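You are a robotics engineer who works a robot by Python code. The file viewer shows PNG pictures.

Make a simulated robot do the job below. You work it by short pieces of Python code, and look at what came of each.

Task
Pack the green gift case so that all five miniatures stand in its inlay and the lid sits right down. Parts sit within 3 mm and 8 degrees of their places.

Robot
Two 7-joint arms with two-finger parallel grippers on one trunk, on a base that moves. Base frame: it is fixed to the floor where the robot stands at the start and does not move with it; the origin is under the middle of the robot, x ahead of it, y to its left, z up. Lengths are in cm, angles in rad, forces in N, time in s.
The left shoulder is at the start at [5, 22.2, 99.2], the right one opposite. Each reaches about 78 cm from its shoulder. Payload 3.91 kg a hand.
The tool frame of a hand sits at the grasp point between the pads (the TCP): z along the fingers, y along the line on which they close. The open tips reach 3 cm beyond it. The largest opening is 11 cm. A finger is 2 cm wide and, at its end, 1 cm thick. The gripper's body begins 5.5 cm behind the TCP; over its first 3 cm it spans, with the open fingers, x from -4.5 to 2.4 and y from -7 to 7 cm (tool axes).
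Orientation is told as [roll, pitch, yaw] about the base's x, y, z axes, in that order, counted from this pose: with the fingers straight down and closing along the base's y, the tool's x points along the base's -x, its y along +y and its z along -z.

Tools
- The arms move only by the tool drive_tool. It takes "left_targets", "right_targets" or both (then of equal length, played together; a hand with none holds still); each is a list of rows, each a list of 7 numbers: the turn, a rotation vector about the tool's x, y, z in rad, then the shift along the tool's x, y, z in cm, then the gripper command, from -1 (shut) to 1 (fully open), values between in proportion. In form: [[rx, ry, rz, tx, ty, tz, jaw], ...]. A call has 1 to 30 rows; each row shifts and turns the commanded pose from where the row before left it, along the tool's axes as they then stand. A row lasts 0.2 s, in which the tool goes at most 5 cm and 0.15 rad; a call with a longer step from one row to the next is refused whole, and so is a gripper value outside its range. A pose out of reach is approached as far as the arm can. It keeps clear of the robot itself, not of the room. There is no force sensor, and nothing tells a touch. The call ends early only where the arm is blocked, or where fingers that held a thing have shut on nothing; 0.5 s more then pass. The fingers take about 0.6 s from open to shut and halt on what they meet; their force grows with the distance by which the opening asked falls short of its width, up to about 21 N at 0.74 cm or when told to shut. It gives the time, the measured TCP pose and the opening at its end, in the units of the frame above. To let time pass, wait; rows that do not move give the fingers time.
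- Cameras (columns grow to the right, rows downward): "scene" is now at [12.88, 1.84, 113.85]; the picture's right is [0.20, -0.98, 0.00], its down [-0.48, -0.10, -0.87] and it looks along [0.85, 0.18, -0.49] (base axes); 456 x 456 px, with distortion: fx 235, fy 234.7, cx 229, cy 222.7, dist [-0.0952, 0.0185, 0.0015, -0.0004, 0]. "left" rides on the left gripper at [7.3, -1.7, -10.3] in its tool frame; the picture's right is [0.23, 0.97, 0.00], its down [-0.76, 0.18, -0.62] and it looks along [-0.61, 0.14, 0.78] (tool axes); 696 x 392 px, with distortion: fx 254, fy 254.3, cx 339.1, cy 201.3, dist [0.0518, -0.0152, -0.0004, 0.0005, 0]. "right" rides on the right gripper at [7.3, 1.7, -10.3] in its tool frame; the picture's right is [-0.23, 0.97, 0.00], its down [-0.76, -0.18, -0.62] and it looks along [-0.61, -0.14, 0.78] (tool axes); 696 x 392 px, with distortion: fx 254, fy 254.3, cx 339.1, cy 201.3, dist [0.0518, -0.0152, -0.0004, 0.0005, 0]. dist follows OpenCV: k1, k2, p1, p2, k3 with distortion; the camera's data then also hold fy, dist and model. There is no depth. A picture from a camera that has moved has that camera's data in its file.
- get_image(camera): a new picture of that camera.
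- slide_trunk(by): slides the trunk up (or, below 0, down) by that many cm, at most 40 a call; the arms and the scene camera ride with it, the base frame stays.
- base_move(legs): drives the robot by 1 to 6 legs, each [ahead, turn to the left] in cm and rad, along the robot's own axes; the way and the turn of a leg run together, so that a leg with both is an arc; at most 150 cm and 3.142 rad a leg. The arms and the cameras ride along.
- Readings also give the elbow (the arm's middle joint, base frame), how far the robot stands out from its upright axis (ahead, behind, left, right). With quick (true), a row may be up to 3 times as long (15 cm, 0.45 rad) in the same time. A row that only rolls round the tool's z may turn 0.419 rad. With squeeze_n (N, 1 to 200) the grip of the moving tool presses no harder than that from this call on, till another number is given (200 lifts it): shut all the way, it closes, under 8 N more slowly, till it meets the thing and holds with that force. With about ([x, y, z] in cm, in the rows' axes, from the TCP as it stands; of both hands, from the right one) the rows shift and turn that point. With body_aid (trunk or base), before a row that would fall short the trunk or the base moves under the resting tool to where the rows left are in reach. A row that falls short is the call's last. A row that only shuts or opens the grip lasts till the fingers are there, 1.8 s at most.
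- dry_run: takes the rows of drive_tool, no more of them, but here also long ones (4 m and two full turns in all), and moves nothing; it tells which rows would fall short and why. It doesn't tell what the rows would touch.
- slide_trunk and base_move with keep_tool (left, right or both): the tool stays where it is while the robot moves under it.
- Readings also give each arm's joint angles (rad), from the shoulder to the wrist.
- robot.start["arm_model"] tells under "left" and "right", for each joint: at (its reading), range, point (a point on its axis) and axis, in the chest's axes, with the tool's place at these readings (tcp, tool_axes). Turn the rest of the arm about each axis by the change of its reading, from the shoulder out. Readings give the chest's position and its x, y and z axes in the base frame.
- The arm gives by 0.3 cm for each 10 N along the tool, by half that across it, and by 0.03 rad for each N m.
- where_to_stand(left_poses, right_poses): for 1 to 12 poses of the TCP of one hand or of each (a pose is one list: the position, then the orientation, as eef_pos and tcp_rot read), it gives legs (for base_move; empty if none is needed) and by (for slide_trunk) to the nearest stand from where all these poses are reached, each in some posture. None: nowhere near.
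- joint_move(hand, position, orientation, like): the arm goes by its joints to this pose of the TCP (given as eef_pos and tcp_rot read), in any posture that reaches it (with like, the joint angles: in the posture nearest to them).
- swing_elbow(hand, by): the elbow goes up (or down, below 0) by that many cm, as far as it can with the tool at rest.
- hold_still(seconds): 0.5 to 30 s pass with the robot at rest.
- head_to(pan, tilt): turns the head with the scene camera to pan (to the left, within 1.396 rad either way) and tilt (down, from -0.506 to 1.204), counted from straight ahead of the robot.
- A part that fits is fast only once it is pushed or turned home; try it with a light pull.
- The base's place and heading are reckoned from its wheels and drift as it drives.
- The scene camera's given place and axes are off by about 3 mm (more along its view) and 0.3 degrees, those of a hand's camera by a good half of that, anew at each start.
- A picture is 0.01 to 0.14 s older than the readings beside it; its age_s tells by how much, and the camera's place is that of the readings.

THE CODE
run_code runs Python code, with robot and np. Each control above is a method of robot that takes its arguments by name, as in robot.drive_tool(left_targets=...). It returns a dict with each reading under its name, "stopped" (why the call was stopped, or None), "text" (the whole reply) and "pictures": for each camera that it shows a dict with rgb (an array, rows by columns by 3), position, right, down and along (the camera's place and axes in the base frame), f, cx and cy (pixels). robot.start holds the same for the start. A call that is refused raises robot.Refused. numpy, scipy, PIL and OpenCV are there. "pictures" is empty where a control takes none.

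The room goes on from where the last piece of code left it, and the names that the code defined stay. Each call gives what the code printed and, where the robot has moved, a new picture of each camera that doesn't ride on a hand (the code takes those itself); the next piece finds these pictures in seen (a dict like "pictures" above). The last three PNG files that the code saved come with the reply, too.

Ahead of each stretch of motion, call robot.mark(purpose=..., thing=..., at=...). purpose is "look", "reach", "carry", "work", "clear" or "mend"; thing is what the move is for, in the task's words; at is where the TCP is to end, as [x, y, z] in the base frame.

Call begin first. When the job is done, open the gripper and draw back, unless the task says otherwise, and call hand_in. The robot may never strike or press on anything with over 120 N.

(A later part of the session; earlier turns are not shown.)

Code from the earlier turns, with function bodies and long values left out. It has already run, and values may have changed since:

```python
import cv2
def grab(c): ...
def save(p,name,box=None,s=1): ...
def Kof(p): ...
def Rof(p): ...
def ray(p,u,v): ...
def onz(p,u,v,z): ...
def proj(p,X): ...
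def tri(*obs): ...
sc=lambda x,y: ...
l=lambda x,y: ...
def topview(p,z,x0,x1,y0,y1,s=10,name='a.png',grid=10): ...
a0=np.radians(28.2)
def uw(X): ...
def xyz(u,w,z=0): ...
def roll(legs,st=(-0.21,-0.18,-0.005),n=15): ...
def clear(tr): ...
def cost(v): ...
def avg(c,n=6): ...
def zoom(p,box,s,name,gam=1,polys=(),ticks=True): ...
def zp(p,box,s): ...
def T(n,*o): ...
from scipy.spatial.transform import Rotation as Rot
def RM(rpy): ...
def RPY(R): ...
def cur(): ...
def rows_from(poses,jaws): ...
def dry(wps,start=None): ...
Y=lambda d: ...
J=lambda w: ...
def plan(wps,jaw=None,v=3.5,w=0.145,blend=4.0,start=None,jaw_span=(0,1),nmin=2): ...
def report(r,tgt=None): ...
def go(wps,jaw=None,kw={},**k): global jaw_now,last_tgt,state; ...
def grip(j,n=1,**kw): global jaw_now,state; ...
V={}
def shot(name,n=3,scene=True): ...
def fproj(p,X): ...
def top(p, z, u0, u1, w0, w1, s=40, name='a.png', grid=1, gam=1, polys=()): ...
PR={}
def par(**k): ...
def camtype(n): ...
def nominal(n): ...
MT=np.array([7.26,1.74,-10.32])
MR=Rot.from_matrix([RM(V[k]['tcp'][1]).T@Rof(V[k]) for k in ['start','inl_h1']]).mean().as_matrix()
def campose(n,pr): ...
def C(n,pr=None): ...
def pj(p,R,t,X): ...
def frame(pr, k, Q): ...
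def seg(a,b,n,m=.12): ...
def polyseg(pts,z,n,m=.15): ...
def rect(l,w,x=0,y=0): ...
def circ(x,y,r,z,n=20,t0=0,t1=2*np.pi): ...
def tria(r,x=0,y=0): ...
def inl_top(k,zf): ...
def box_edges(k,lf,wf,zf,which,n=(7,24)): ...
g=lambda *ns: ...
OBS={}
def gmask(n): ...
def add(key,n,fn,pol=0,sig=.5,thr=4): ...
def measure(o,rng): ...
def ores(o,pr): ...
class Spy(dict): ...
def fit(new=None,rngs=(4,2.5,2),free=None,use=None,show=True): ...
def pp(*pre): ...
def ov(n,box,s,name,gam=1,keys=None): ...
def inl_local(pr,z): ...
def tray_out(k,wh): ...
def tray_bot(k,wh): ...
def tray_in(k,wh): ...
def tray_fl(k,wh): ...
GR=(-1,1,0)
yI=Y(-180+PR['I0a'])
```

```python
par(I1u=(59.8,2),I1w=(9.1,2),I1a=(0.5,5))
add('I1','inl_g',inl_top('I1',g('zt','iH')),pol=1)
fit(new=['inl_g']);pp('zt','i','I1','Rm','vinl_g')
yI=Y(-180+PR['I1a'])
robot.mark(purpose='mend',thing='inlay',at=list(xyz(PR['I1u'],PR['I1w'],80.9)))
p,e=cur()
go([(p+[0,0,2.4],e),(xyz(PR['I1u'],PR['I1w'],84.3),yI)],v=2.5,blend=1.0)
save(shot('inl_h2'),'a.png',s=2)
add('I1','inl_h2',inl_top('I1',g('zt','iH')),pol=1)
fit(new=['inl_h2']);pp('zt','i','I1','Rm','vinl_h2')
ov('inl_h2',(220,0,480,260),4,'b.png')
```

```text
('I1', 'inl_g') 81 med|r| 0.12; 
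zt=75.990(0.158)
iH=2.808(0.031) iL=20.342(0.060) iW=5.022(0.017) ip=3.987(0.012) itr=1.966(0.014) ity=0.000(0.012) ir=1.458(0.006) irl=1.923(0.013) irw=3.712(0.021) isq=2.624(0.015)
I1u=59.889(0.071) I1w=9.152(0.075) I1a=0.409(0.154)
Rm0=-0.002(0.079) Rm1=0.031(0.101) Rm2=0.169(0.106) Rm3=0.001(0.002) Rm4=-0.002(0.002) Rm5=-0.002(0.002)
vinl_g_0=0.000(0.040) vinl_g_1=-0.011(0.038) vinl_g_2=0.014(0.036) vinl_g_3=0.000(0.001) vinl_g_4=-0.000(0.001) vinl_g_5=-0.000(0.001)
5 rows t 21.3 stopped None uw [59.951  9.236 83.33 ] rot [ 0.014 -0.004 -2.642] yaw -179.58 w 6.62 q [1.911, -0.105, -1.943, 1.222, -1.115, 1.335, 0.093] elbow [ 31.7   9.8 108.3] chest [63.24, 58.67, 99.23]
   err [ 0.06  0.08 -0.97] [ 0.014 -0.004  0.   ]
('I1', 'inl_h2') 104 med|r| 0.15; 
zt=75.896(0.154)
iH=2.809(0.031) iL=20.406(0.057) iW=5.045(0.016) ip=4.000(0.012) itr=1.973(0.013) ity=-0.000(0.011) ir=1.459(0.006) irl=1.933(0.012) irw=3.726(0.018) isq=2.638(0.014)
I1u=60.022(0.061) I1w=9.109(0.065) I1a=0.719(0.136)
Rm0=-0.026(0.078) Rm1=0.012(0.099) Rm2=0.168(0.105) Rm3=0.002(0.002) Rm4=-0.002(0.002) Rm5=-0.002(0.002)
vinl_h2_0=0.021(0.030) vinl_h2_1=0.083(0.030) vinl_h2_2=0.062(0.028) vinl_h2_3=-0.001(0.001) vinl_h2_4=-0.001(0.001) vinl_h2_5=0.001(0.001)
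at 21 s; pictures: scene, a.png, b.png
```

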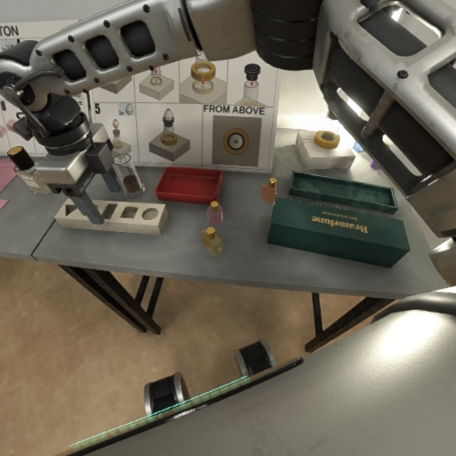

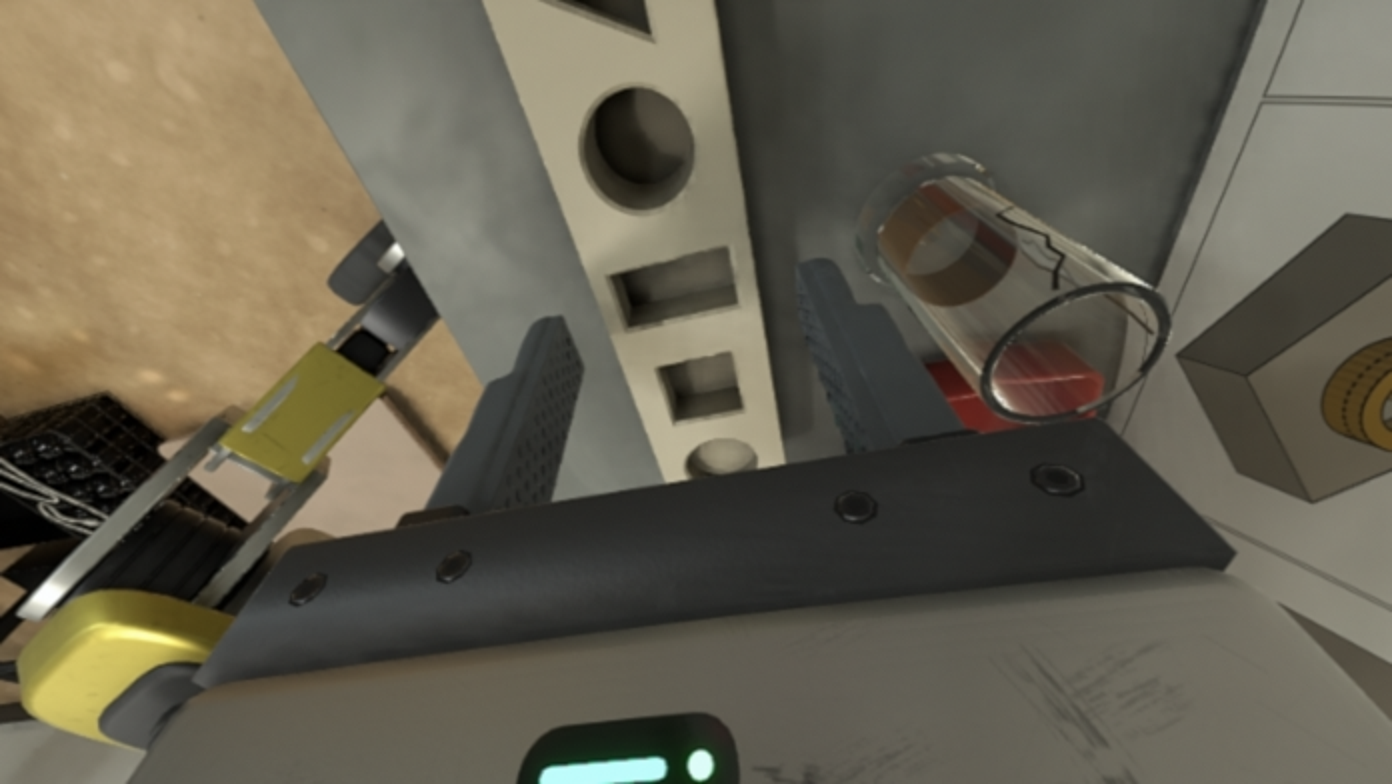

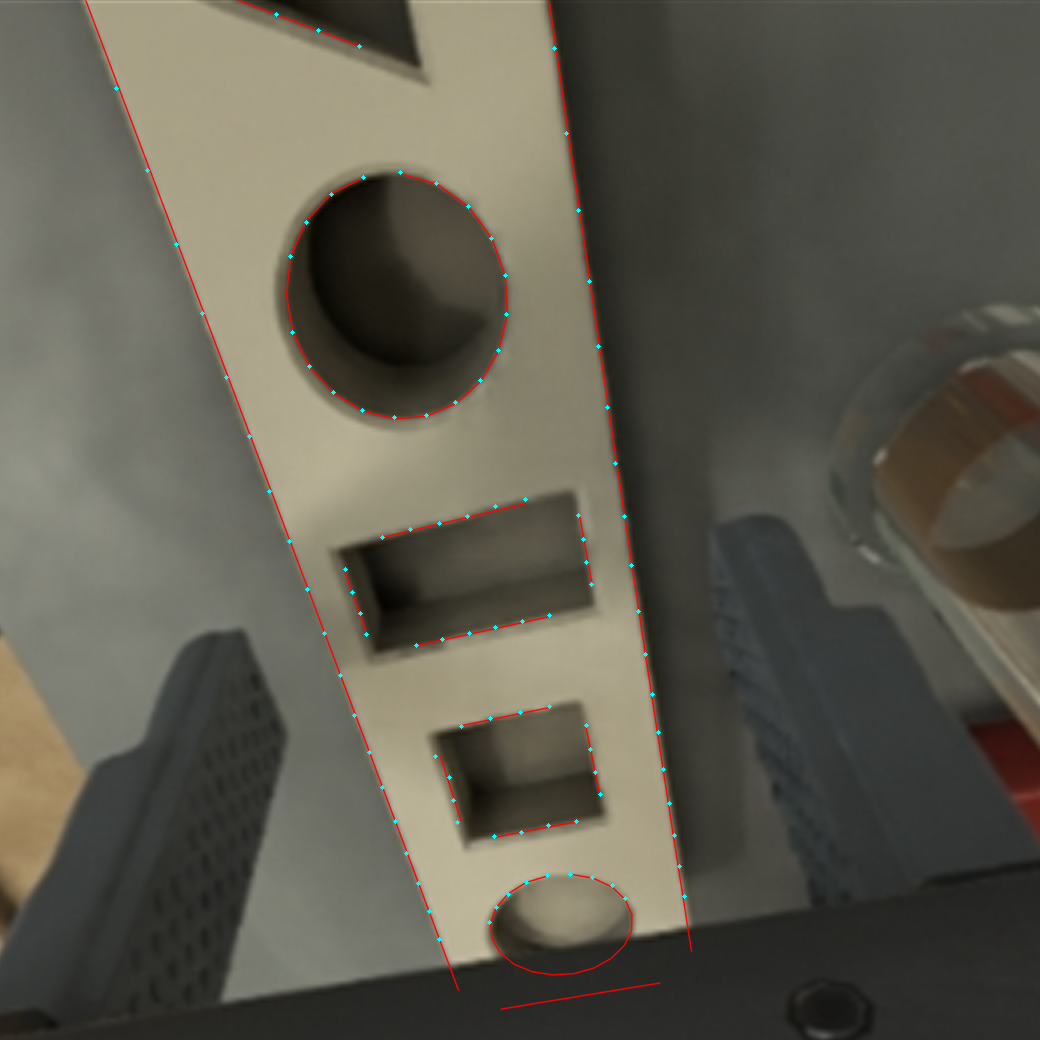

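```python
del OBS['I1','inl_h2']
par(I2u=(PR['I1u'],2),I2w=(PR['I1w'],2),I2a=(PR['I1a'],5))
add('I2','inl_h2',inl_top('I2',g('zt','iH')),pol=1)
fit(new=['inl_h2']);pp('zt','i','I1','I2','Rm')
yI=Y(-180+PR['I2a'])
robot.mark(purpose='reach',thing='inlay',at=list(xyz(PR['I2u'],PR['I2w'],80.85)))
go([(xyz(PR['I2u'],PR['I2w'],80.85),yI)],v=2)
if abs(cur()[0][2]-80.85)<.35:
    grip(-1)
save(shot('inl_g2'),'a.png',s=2)
```

```text
('I2', 'inl_h2') 103 med|r| 0.12; 
zt=75.977(0.155)
iH=2.804(0.031) iL=20.350(0.059) iW=5.030(0.016) ip=3.988(0.012) itr=1.967(0.013) ity=-0.000(0.011) ir=1.456(0.006) irl=1.926(0.012) irw=3.707(0.018) isq=2.628(0.014)
I1u=59.887(0.070) I1w=9.140(0.075) I1a=0.397(0.154)
I2u=60.138(0.066) I2w=9.136(0.070) I2a=0.972(0.145)
Rm0=-0.015(0.079) Rm1=0.041(0.099) Rm2=0.171(0.105) Rm3=0.002(0.002) Rm4=-0.002(0.002) Rm5=-0.002(0.002)
3 rows t 22.4 stopped None uw [59.983  8.902 80.71 ] rot [ 0.004  0.005 -2.641] yaw -179.52 w 6.62 q [1.862, -0.11, -1.965, 1.225, -1.141, 1.286, 0.101] elbow [ 32.1  10.  106.7] chest [63.24, 58.66, 99.23]
   err [-0.15 -0.23 -0.14] [ 0.004  0.005 -0.009]
t 23.3 stopped None uw [59.992  8.906 80.73 ] rot [ 0.004  0.005 -2.641] yaw -179.52 w 4.92 q [1.862, -0.108, -1.965, 1.227, -1.141, 1.285, 0.101] elbow [ 32.2  10.4 106.9] chest [63.24, 58.67, 99.23]
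at 23 s; pictures: scene, a.png
```

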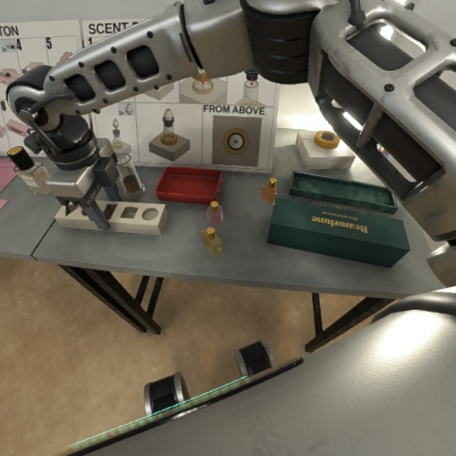

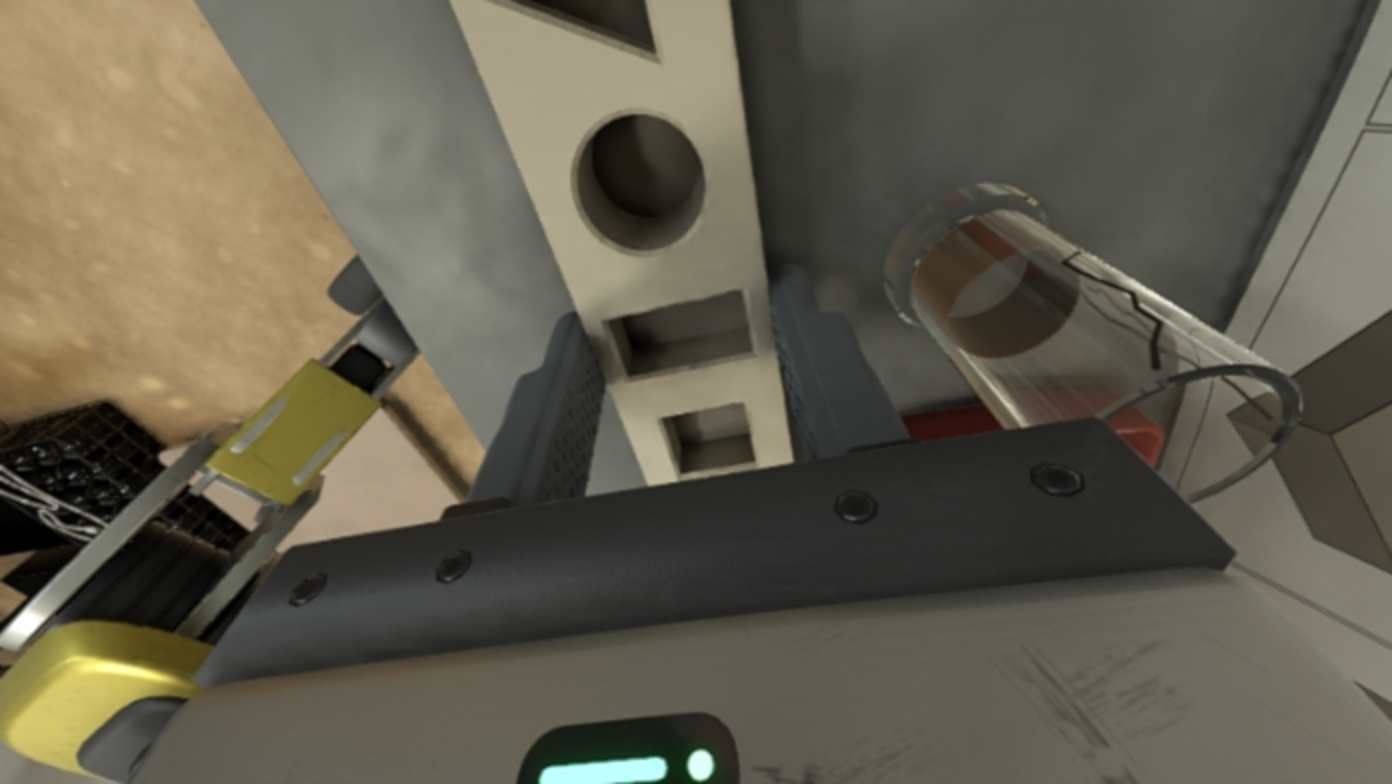

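```python
par(I3u=(60.1,2),I3w=(8.9,2),I3a=(.5,5))
add('I3','inl_g2',inl_top('I3',g('zt','iH')),pol=1)
fit(new=['inl_g2']);pp('zt','I3','Rm')
robot.mark(purpose='carry',thing='inlay',at=list(xyz(PR['T0u'],PR['T0w'],81.1)))
p,e=cur();yT=Y(-187.6)
go([(xyz(59.8,8.9,89),Y(-179.5)),(xyz(21.4,12.3,89),yT)],blend=4.5)
save(shot('tray_h1'),'a.png',s=2)
top(C('tray_h1'),77.9,2,30,15,28,45,'b.png',gam=.6);
```

```text
('I3', 'inl_g2') 72 med|r| 0.16; 
zt=75.940(0.152)
I3u=60.122(0.066) I3w=8.954(0.071) I3a=0.910(0.151)
Rm0=-0.040(0.078) Rm1=0.043(0.098) Rm2=0.170(0.105) Rm3=0.002(0.002) Rm4=-0.002(0.002) Rm5=-0.002(0.002)
15 rows t 26.8 stopped None uw [21.467 12.657 89.1  ] rot [ 0.     0.003 -2.777] yaw -187.31 w 4.92 q [2.36, 1.283, -2.075, 2.29, -1.244, 1.627, -0.016] elbow [ -6.8   6.4 105.4] chest [63.31, 58.59, 99.35]
   err [0.07 0.36 0.1 ] [0.    0.003 0.005]
at 27 s; pictures: scene, a.png, b.png
```

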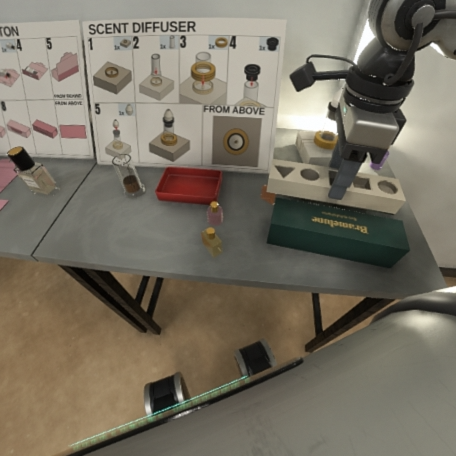

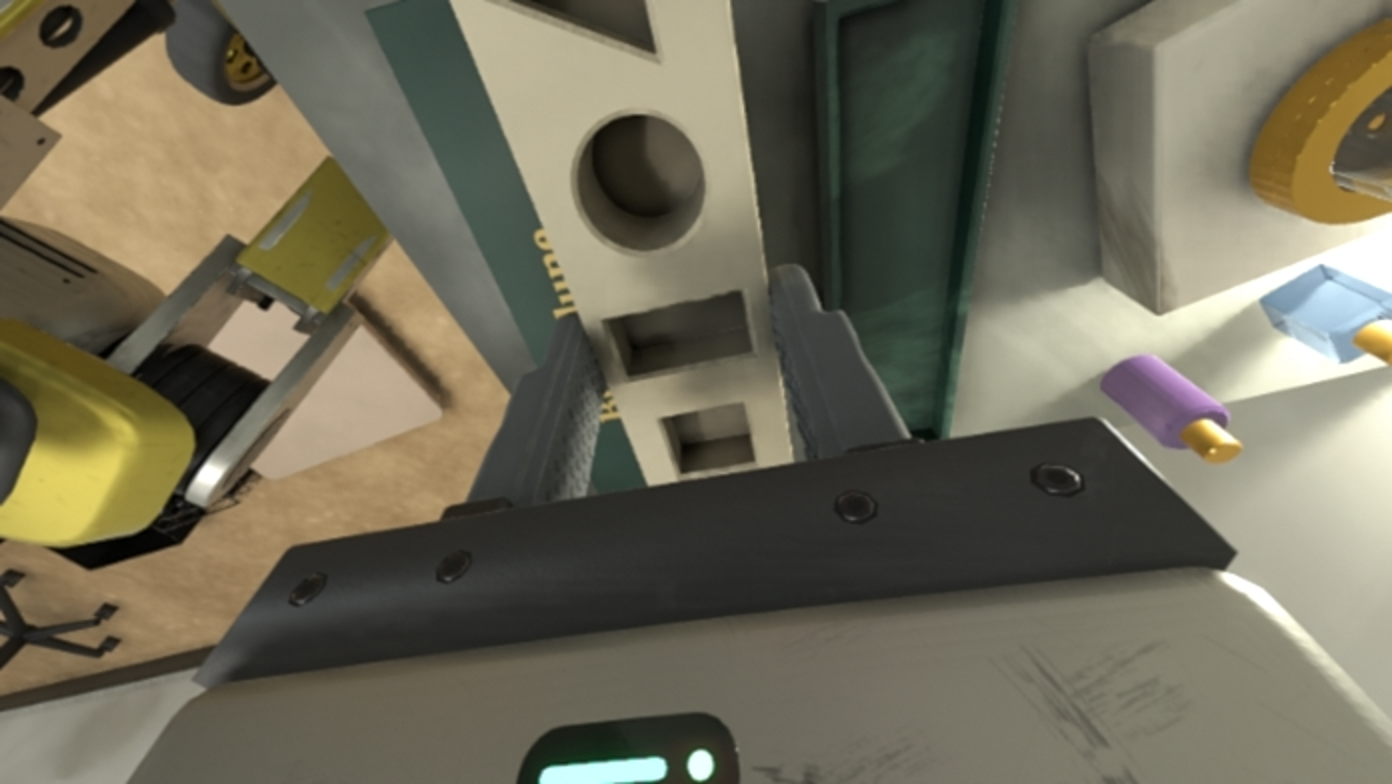

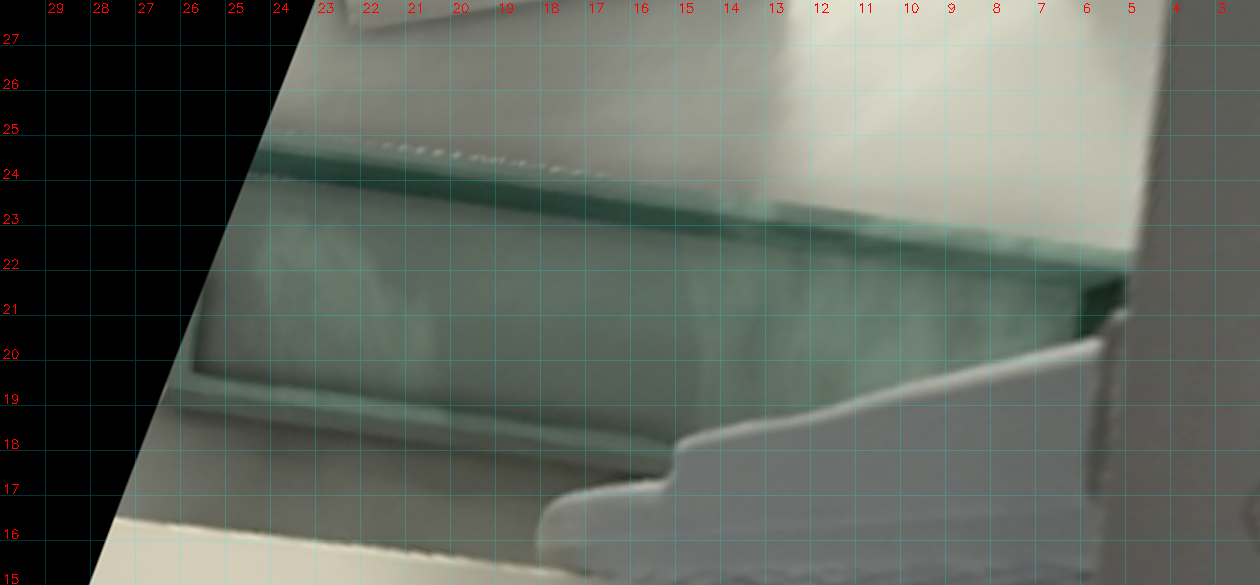

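```python
def gmask(n):
    p=V[n];m=np.zeros(p['rgb'].shape[:2],'u1')
    if camtype(n)=='R':
        cv2.fillPoly(m,[np.array([(40,392),(95,335),(142,273),(552,209),(622,272),(660,330),(696,392)])],1)
        for sgn in (1,-1):
            h=p['width']/2
            for lv in ([(3.0,1.0,1.0),(1.4,1.1,1.2)],[(1.4,1.15,2.1),(-5.5,1.3,2.2)]):
                Q=np.array([(x*hw,sgn*(h+y*th),z) for x in(-1,1) for y in (0,1) for z,hw,th in lv])
                q=pj(p,MR,MT,Q);cv2.fillPoly(m,[cv2.convexHull(q.round().astype('i4'))],1)
        m=cv2.dilate(m,np.ones((5,5),'u1'))
    for pl in p.get('mask',[]): cv2.fillPoly(m,[np.array(pl,'i4')],1)
    m[:2]=1;m[-3:]=1;m[:,:3]=1;m[:,-3:]=1
    return m
def toolpose(n,pr):
    R,t=nominal(n);d=np.array([pr.get(f'v{n}_{i}',0) for i in range(6)])
    R,t=R@cv2.Rodrigues(d[3:]*1.)[0],t+R@d[:3];A=R@MR.T
    return A,t-A@MT
FL=np.diag([1.,-1,-1])
def heldpose(pr,k,n):
    A,t=toolpose(n,pr)
    return A@cv2.Rodrigues(np.radians([pr[k+'rx'],pr[k+'ry'],0.]))[0]@FL@cv2.Rodrigues(np.radians([0.,0,pr[k+'a']]))[0], t+A@np.array([pr[k+'x'],pr[k+'y'],pr[k+'z']])
def held(k,n,loc):
    def f(pr):
        B,t=heldpose(pr,k,n);return [t+q@B.T for q in loc(pr)]
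    return f
par(HIx=(0.1,1),HIy=(0,.04),HIz=(2,1),HIrx=(0,.4),HIry=(0,2),HIa=(0,.4))
add('HI','tray_h1',held('HI','tray_h1',lambda pr:inl_local(pr,0)),pol=1)
V['s_tray_h1']['mask']=[[(326,200),(346,203),(364,165),(335,160)]]
add('HI','s_tray_h1',held('HI','tray_h1',lambda pr:inl_local(pr,0)),pol=1)
add('T0i','tray_h1',box_edges('T0',g('tl'),g('tw'),g('zt','tH'),[0,1,2,3],(16,30)),pol=-1,thr=2.5)
add('T0o','tray_h1',tray_out('T0',[1]),pol=1,thr=2);add('T0o2','tray_h1',lambda pr:[q[:11] for q in tray_out('T0',[3])(pr)],pol=-1)
add('T0f','tray_h1',box_edges('T0',g('tl'),g('tw'),g('zt','tF'),[2,3],(16,24)),pol=1,sig=.8,thr=2.5);add('T0b','tray_h1',tray_bot('T0',[1]),pol=GR,thr=1.5,sig=1)
add('T0o','s_start',lambda pr:[q[:9] for q in tray_out('T0',[2,3])(pr)],pol=-1);add('T0i','s_start',tray_in('T0',[2,3]),pol=-1,sig=.8)
add('T0o','start',tray_out('T0',[0]),pol=1);add('T0o2','start',lambda pr:[q[:10] for q in tray_out('T0',[3])(pr)],pol=-1)
fit(new=['tray_h1','s_tray_h1','T0o','T0o2','T0i','T0f'],rngs=(3,2,1.5));pp('zt','i','t','T0','l','D0','HI','Rm','Sm','vtray_h1')
ov('tray_h1',(370,0,540,240),5,'a.png',.6);ov('s_tray_h1',(250,140,420,230),7,'b.png')
```

```text
('T0o', 's_start') 16 med|r| 0.39; ('T0f', 's_start') 29 med|r| 0.13; ('T0o', 'start') 7 med|r| 0.06; ('T0i', 'start') 16 med|r| 0.28; ('T0f', 'start') 23 med|r| 0.14; ('HI', 'tray_h1') 80 med|r| 0.13; ('HI', 's_tray_h1') 116 med|r| 0.22; ('T0i', 'tray_h1') 41 med|r| 0.19; ('T0o', 'tray_h1') 11 med|r| 0.30; ('T0o2', 'tray_h1') 8 med|r| 0.45; ('T0f', 'tray_h1') 20 med|r| 0.10; ('T0b', 'tray_h1') 5 med|r| 0.60; ('T0i', 's_start') 30 med|r| 0.60; ('T0o2', 'start') 10 med|r| 0.27; 
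zt=75.908(0.139)
iH=2.792(0.030) iL=20.430(0.037) iW=5.053(0.011) ip=4.001(0.007) itr=1.977(0.010) ity=-0.000(0.008) ir=1.458(0.004) irl=1.942(0.009) irw=3.713(0.012) isq=2.632(0.010)
tL=21.048(0.092) tW=5.967(0.032) tH=1.926(0.043) tl=20.186(0.104) tw=5.202(0.022) tF=0.611(0.049)
T0u=15.530(0.075) T0w=20.897(0.054) T0a=-7.961(0.111)
lL=21.506(0.072) lW=6.003(0.044) lH=5.753(0.046)
D0u=19.793(0.072) D0w=8.322(0.060) D0a=-7.902(0.156)
HIx=0.039(0.042) HIy=-0.003(0.030) HIz=2.014(0.130) HIrx=0.408(0.263) HIry=-0.348(0.120) HIa=0.308(0.099)
Rm0=-0.122(0.042) Rm1=-0.012(0.090) Rm2=0.143(0.102) Rm3=0.002(0.001) Rm4=-0.000(0.001) Rm5=0.001(0.001)
Sm0=0.274(0.097) Sm1=0.283(0.145) Sm2=-0.264(0.113) Sm3=-0.001(0.003) Sm4=0.003(0.002) Sm5=0.008(0.001)
vtray_h1_0=0.004(0.037) vtray_h1_1=0.005(0.037) vtray_h1_2=-0.006(0.037) vtray_h1_3=-0.000(0.001) vtray_h1_4=0.000(0.001) vtray_h1_5=-0.000(0.001)
at 27 s; pictures: a.png, b.png
```

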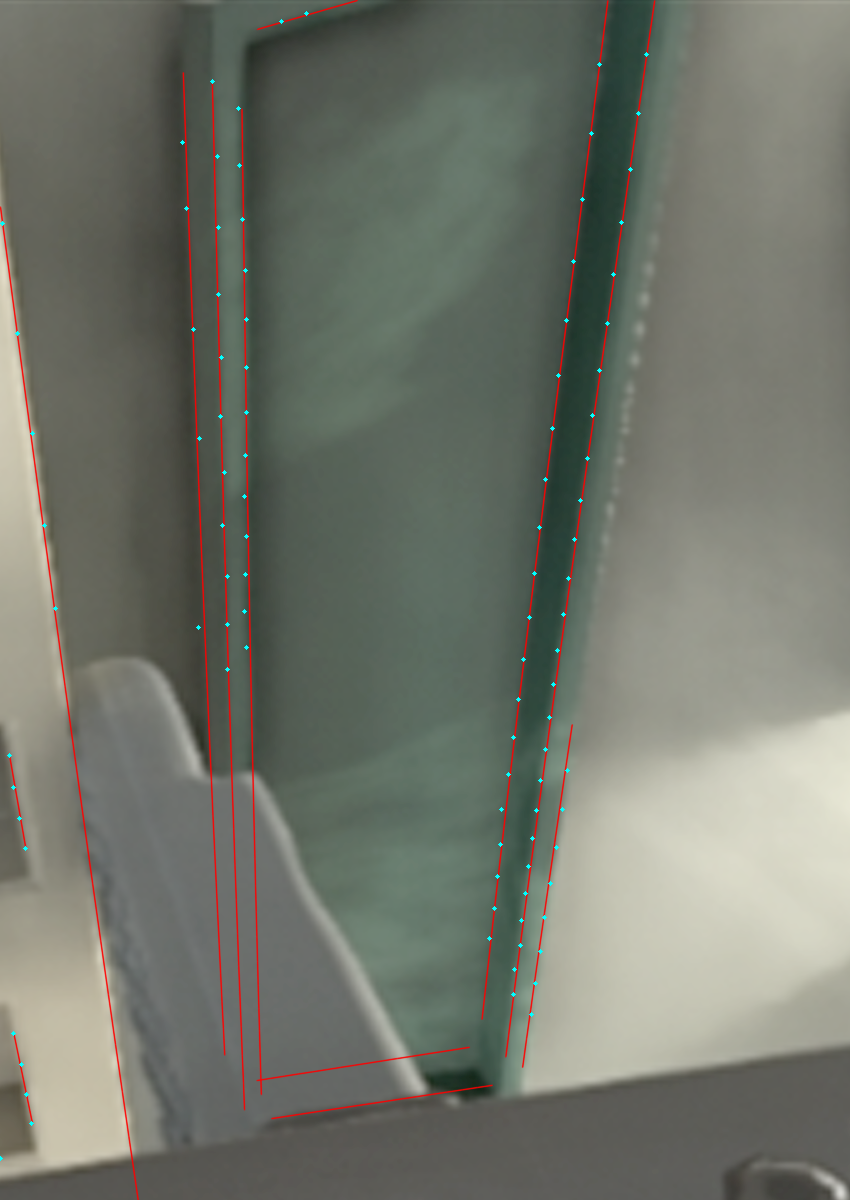

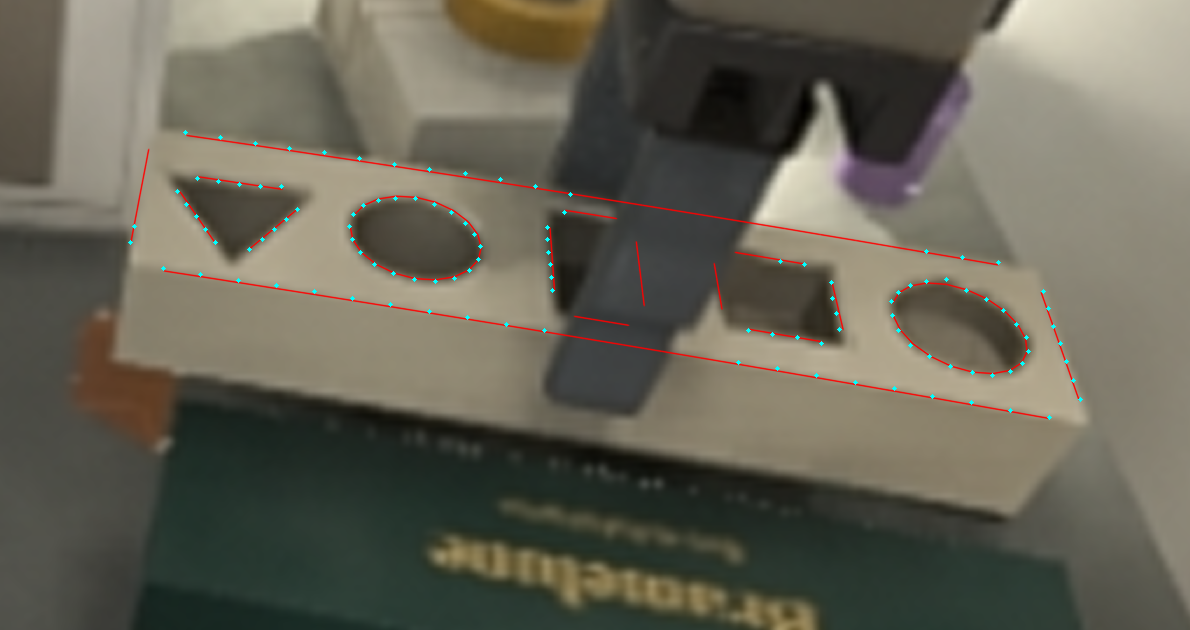

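```python
par(tL=(21.45,.05),tl=(20.65,.05),T0u=(15.15,2))
fit(new=['T0o','T0o2','T0i','T0f','T0b'],rngs=(1.5,1.5));pp('zt','i','t','T0','l','D0','HI','Rm','Sm','vtray_h1')
ov('tray_h1',(370,0,540,240),5,'a.png',.6);ov('s_start',(280,160,410,225),10,'b.png',.6);ov('start',(0,0,240,100),5,'c.png',.7)
```

```text
('T0o', 's_start') 16 med|r| 0.34; ('T0b', 's_start') 31 med|r| 0.09; ('T0f', 's_start') 29 med|r| 0.12; ('T0o', 'start') 7 med|r| 0.09; ('T0b', 'start') 7 med|r| 0.16; ('T0i', 'start') 15 med|r| 0.21; ('T0f', 'start') 21 med|r| 0.13; ('T0i', 'tray_h1') 41 med|r| 0.23; ('T0o', 'tray_h1') 10 med|r| 0.33; ('T0o2', 'tray_h1') 8 med|r| 0.37; ('T0f', 'tray_h1') 20 med|r| 0.11; ('T0b', 'tray_h1') 5 med|r| 0.46; ('T0i', 's_start') 29 med|r| 0.49; ('T0o2', 'start') 9 med|r| 0.39; 
zt=75.903(0.136)
iH=2.792(0.030) iL=20.433(0.034) iW=5.055(0.011) ip=4.002(0.007) itr=1.977(0.010) ity=-0.001(0.008) ir=1.459(0.004) irl=1.943(0.009) irw=3.715(0.012) isq=2.632(0.010)
tL=21.518(0.038) tW=5.961(0.032) tH=1.928(0.042) tl=20.601(0.040) tw=5.201(0.021) tF=0.608(0.048)
T0u=15.268(0.052) T0w=20.850(0.054) T0a=-7.975(0.113)
lL=21.495(0.065) lW=6.001(0.043) lH=5.748(0.045)
D0u=19.793(0.062) D0w=8.314(0.060) D0a=-7.906(0.156)
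HIx=0.044(0.042) HIy=-0.005(0.030) HIz=2.017(0.129) HIrx=0.421(0.262) HIry=-0.341(0.119) HIa=0.299(0.099)
Rm0=-0.119(0.043) Rm1=-0.011(0.090) Rm2=0.139(0.102) Rm3=0.002(0.001) Rm4=-0.001(0.001) Rm5=0.001(0.001)
Sm0=0.287(0.095) Sm1=0.304(0.145) Sm2=-0.252(0.110) Sm3=-0.001(0.003) Sm4=0.002(0.002) Sm5=0.008(0.001)
vtray_h1_0=-0.002(0.037) vtray_h1_1=-0.009(0.036) vtray_h1_2=-0.010(0.037) vtray_h1_3=-0.000(0.001) vtray_h1_4=0.000(0.001) vtray_h1_5=-0.000(0.001)
at 27 s; pictures: a.png, b.png, c.png
```

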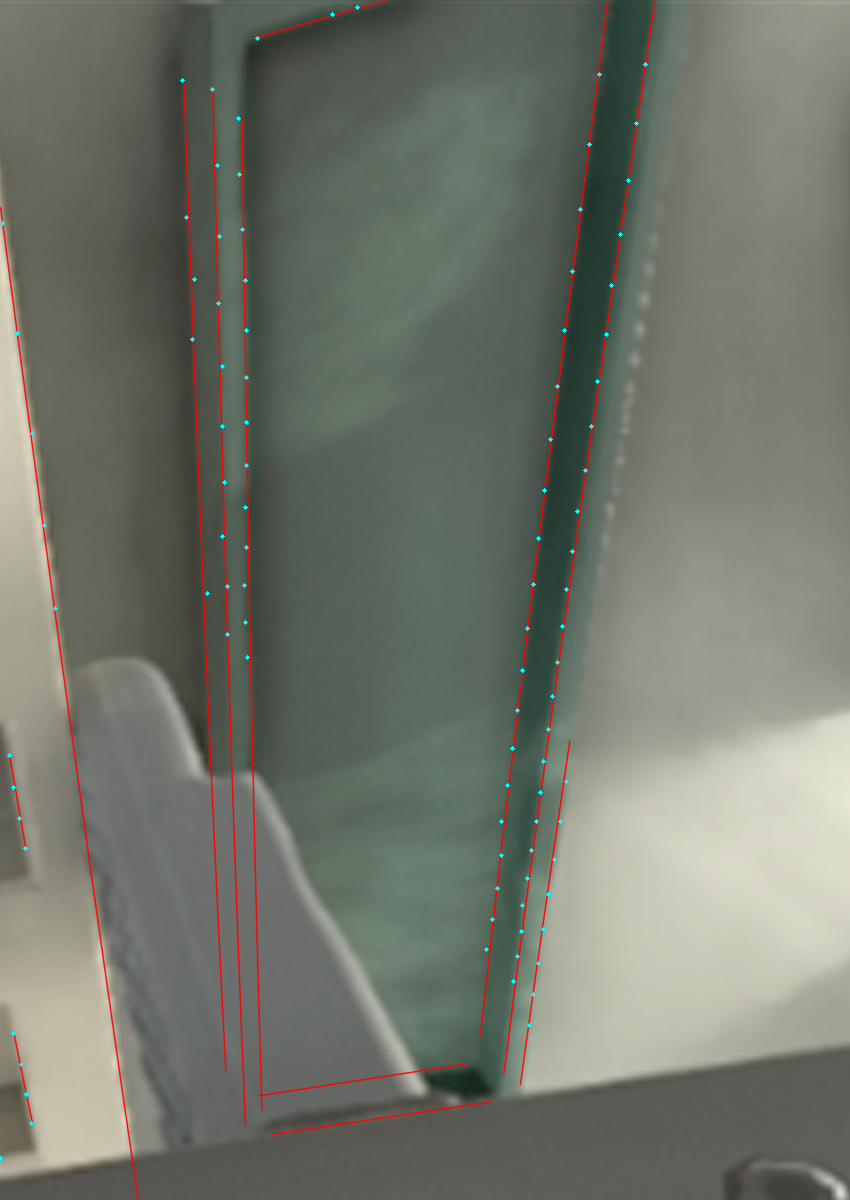

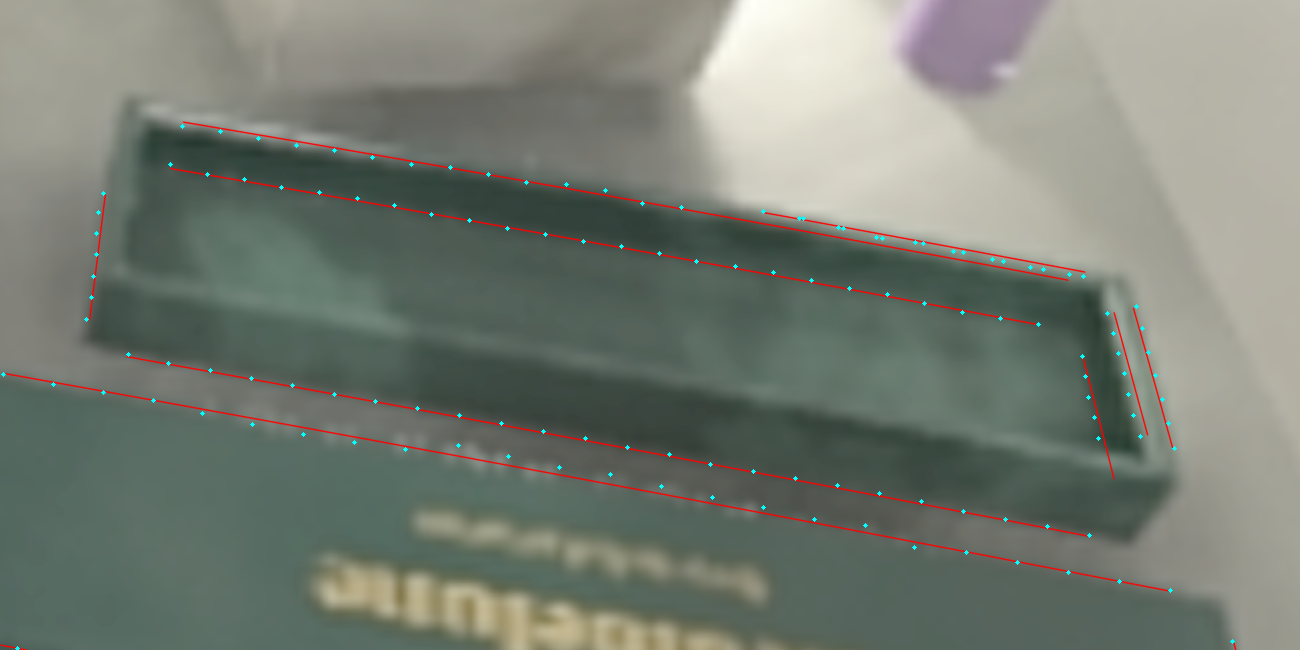

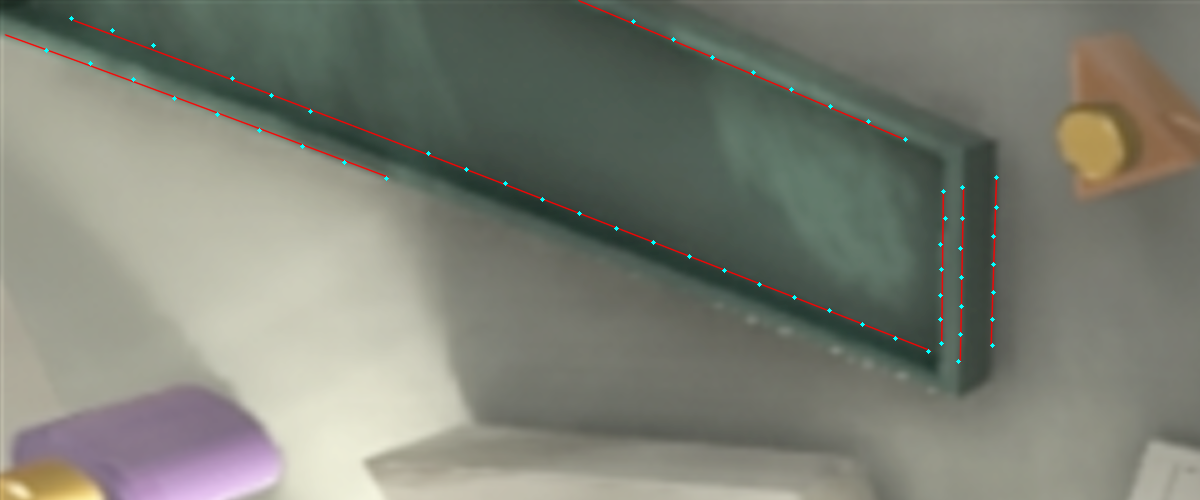

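```python
def tcp_for(k,X,adeg,level=1.0):
    a=a0+np.radians(adeg);B=Rot.from_euler('z',a).as_matrix()
    Bh=cv2.Rodrigues(np.radians([PR[k+'rx']*level,PR[k+'ry']*level,0.]))[0]@FL@cv2.Rodrigues(np.radians([0.,0,PR[k+'a']]))[0]
    A=B@Bh.T;return np.array(X)-A@np.array([PR[k+'x'],PR[k+'y'],PR[k+'z']]),RPY(A)
def where(k,n,dz=0):
    B,t=heldpose(PR,k,n);e=Rot.from_matrix(B).as_euler('xyz')
    return uw(t+B@[0,0,dz]),np.degrees([e[0],e[1],e[2]-a0])
pt,et=tcp_for('HI',xyz(15.30,20.86,PR['zt']+PR['tH']+.55+PR['iH']),PR['T0a'],.6);print(uw(pt),et)
go([(pt+[0,0,5.3],et),(pt,et)],v=2.5,blend=3)
save(shot('tray_h2'),'a.png',s=2)
V['s_tray_h2']['mask']=[]
add('HI','tray_h2',held('HI','tray_h2',lambda pr:inl_local(pr,0)),pol=1)
print(where('HI','tray_h2',-2.8))
zoom(V['s_tray_h2'],(270,130,420,230),8,'b.png',.7);
```

```text
[15.25  20.849 83.189] [ 0.004  0.004 -2.794]
8 rows t 28.8 stopped None uw [15.432 20.801 83.22 ] rot [ 0.008 -0.003 -2.791] yaw -188.11 w 4.92 q [2.189, 1.428, -2.129, 2.054, -1.478, 1.58, -0.358] elbow [ -8.8   4.9 102. ] chest [63.31, 58.6, 99.35]
   err [ 0.18 -0.05  0.03] [ 0.004 -0.007  0.003]
(array([15.46 , 20.738, 78.408]), array([ 0.009,  0.388, -7.836]))
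at 29 s; pictures: scene, a.png, b.png
```

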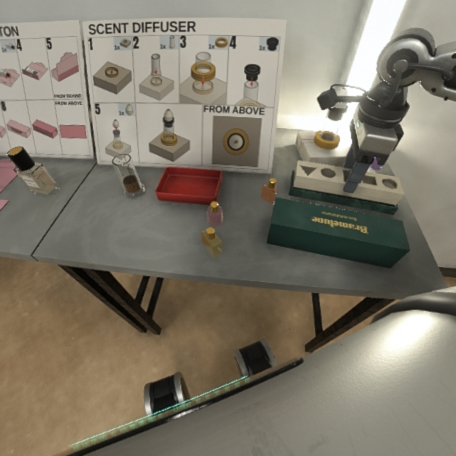

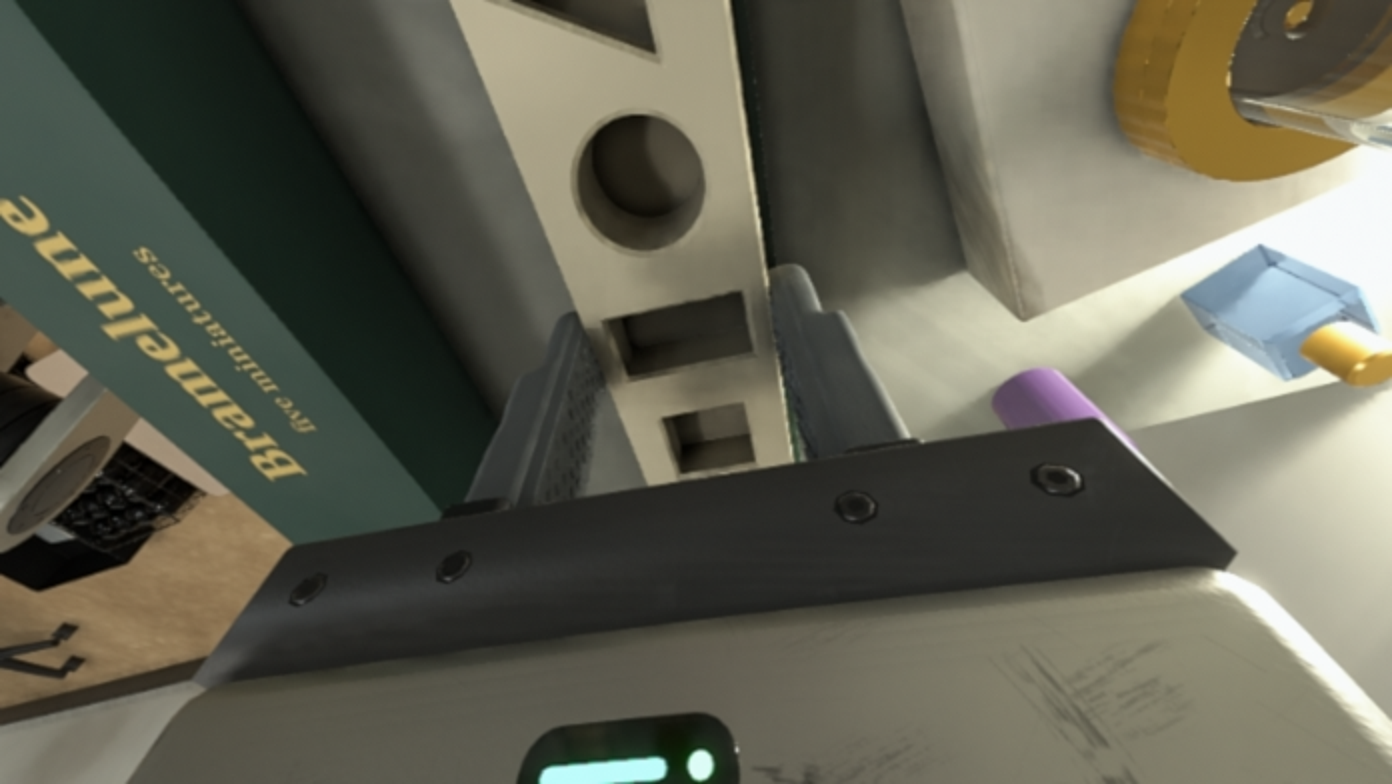

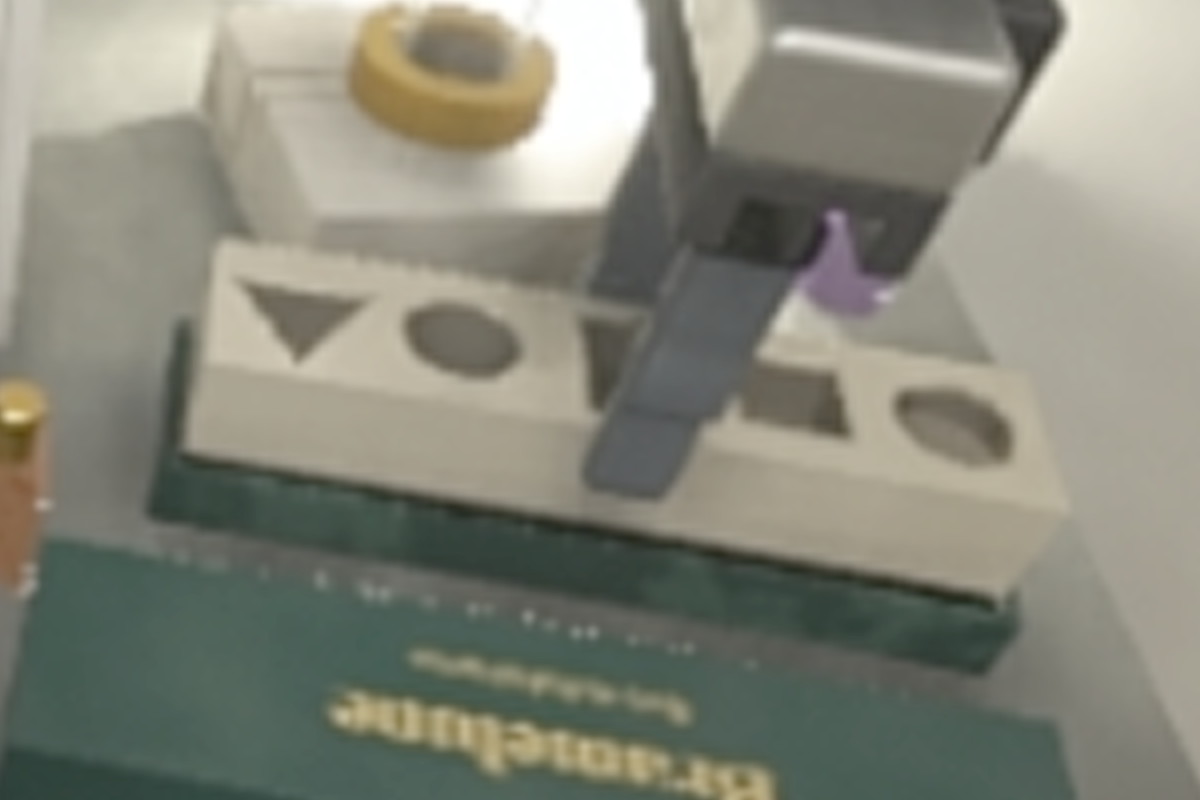

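```python
V['s_tray_h2']['mask']=[[(341,192),(354,194),(366,178),(374,160),(352,158)]]
add('HI','s_tray_h2',held('HI','tray_h2',lambda pr:inl_local(pr,0)[1:2]+inl_local(pr,0)[4:]+inl_local(pr,-pr['iH'])[0:2]),pol=1)
add('T0b','s_tray_h2',tray_bot('T0',[0,1]))
add('D0t','s_tray_h2',box_edges('D0',g('lL'),g('lW'),g('zt','lH'),[1,2,3]));add('D0b','s_tray_h2',box_edges('D0',g('lL'),g('lW'),g('zt'),[0,1]))
add('T0o','tray_h2',box_edges('T0',g('tL'),g('tW'),g('zt','tH'),[3],(7,40)),pol=-1)
add('D0t','tray_h2',box_edges('D0',g('lL'),g('lW'),g('zt','lH'),[1,3]));add('D0b','tray_h2',box_edges('D0',g('lL'),g('lW'),g('zt'),[3]),thr=2,sig=.8)
V['tray_h1']['mask']=[[(222,0),(365,0),(395,235),(322,245)]]
add('D0t','tray_h1',lambda pr:[q[:14] for q in box_edges('D0',g('lL'),g('lW'),g('zt','lH'),[0,1])(pr)],pol=-1)
fit(new=['tray_h2','s_tray_h2','D0t'],rngs=(3,2,1.5));pp('zt','i','t','T0','l','D0','HI','Rm','Sm','vtray_h2')
print(where('HI','tray_h2',-2.8))
ov('tray_h2',(0,0,480,280),2.8,'a.png',.6);ov('s_tray_h2',(270,130,420,230),8,'b.png',.7)
```

```text
('D0t', 's_start') 55 med|r| 0.14; ('HI', 'tray_h2') 80 med|r| 0.12; ('HI', 's_tray_h2') 124 med|r| 0.13; ('T0b', 's_tray_h2') 31 med|r| 0.19; ('D0t', 's_tray_h2') 47 med|r| 0.07; ('D0b', 's_tray_h2') 31 med|r| 0.08; ('T0o', 'tray_h2') 10 med|r| 0.18; ('D0t', 'tray_h2') 26 med|r| 0.04; ('D0b', 'tray_h2') 14 med|r| 0.69; ('D0t', 'tray_h1') 11 med|r| 0.09; 
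zt=75.801(0.131)
iH=2.857(0.021) iL=20.413(0.031) iW=5.053(0.009) ip=4.000(0.006) itr=1.975(0.009) ity=-0.000(0.007) ir=1.457(0.003) irl=1.942(0.008) irw=3.709(0.011) isq=2.628(0.009)
tL=21.516(0.037) tW=5.905(0.021) tH=1.959(0.034) tl=20.606(0.039) tw=5.203(0.018) tF=0.630(0.041)
T0u=15.253(0.046) T0w=20.878(0.041) T0a=-7.858(0.101)
lL=21.546(0.046) lW=6.002(0.017) lH=5.797(0.023)
D0u=19.748(0.048) D0w=8.407(0.039) D0a=-7.806(0.102)
HIx=0.041(0.039) HIy=0.013(0.029) HIz=2.063(0.127) HIrx=0.777(0.224) HIry=-0.394(0.089) HIa=0.293(0.081)
Rm0=-0.087(0.039) Rm1=-0.054(0.086) Rm2=0.175(0.101) Rm3=0.001(0.001) Rm4=-0.002(0.001) Rm5=0.001(0.001)
Sm0=0.327(0.086) Sm1=0.095(0.119) Sm2=-0.246(0.108) Sm3=-0.006(0.002) Sm4=0.001(0.002) Sm5=0.008(0.001)
vtray_h2_0=-0.008(0.031) vtray_h2_1=0.003(0.029) vtray_h2_2=0.011(0.029) vtray_h2_3=-0.000(0.001) vtray_h2_4=-0.000(0.001) vtray_h2_5=-0.000(0.001)
(array([15.447, 20.719, 78.357]), array([ 0.39 ,  0.447, -7.853]))
at 29 s; pictures: a.png, b.png
```

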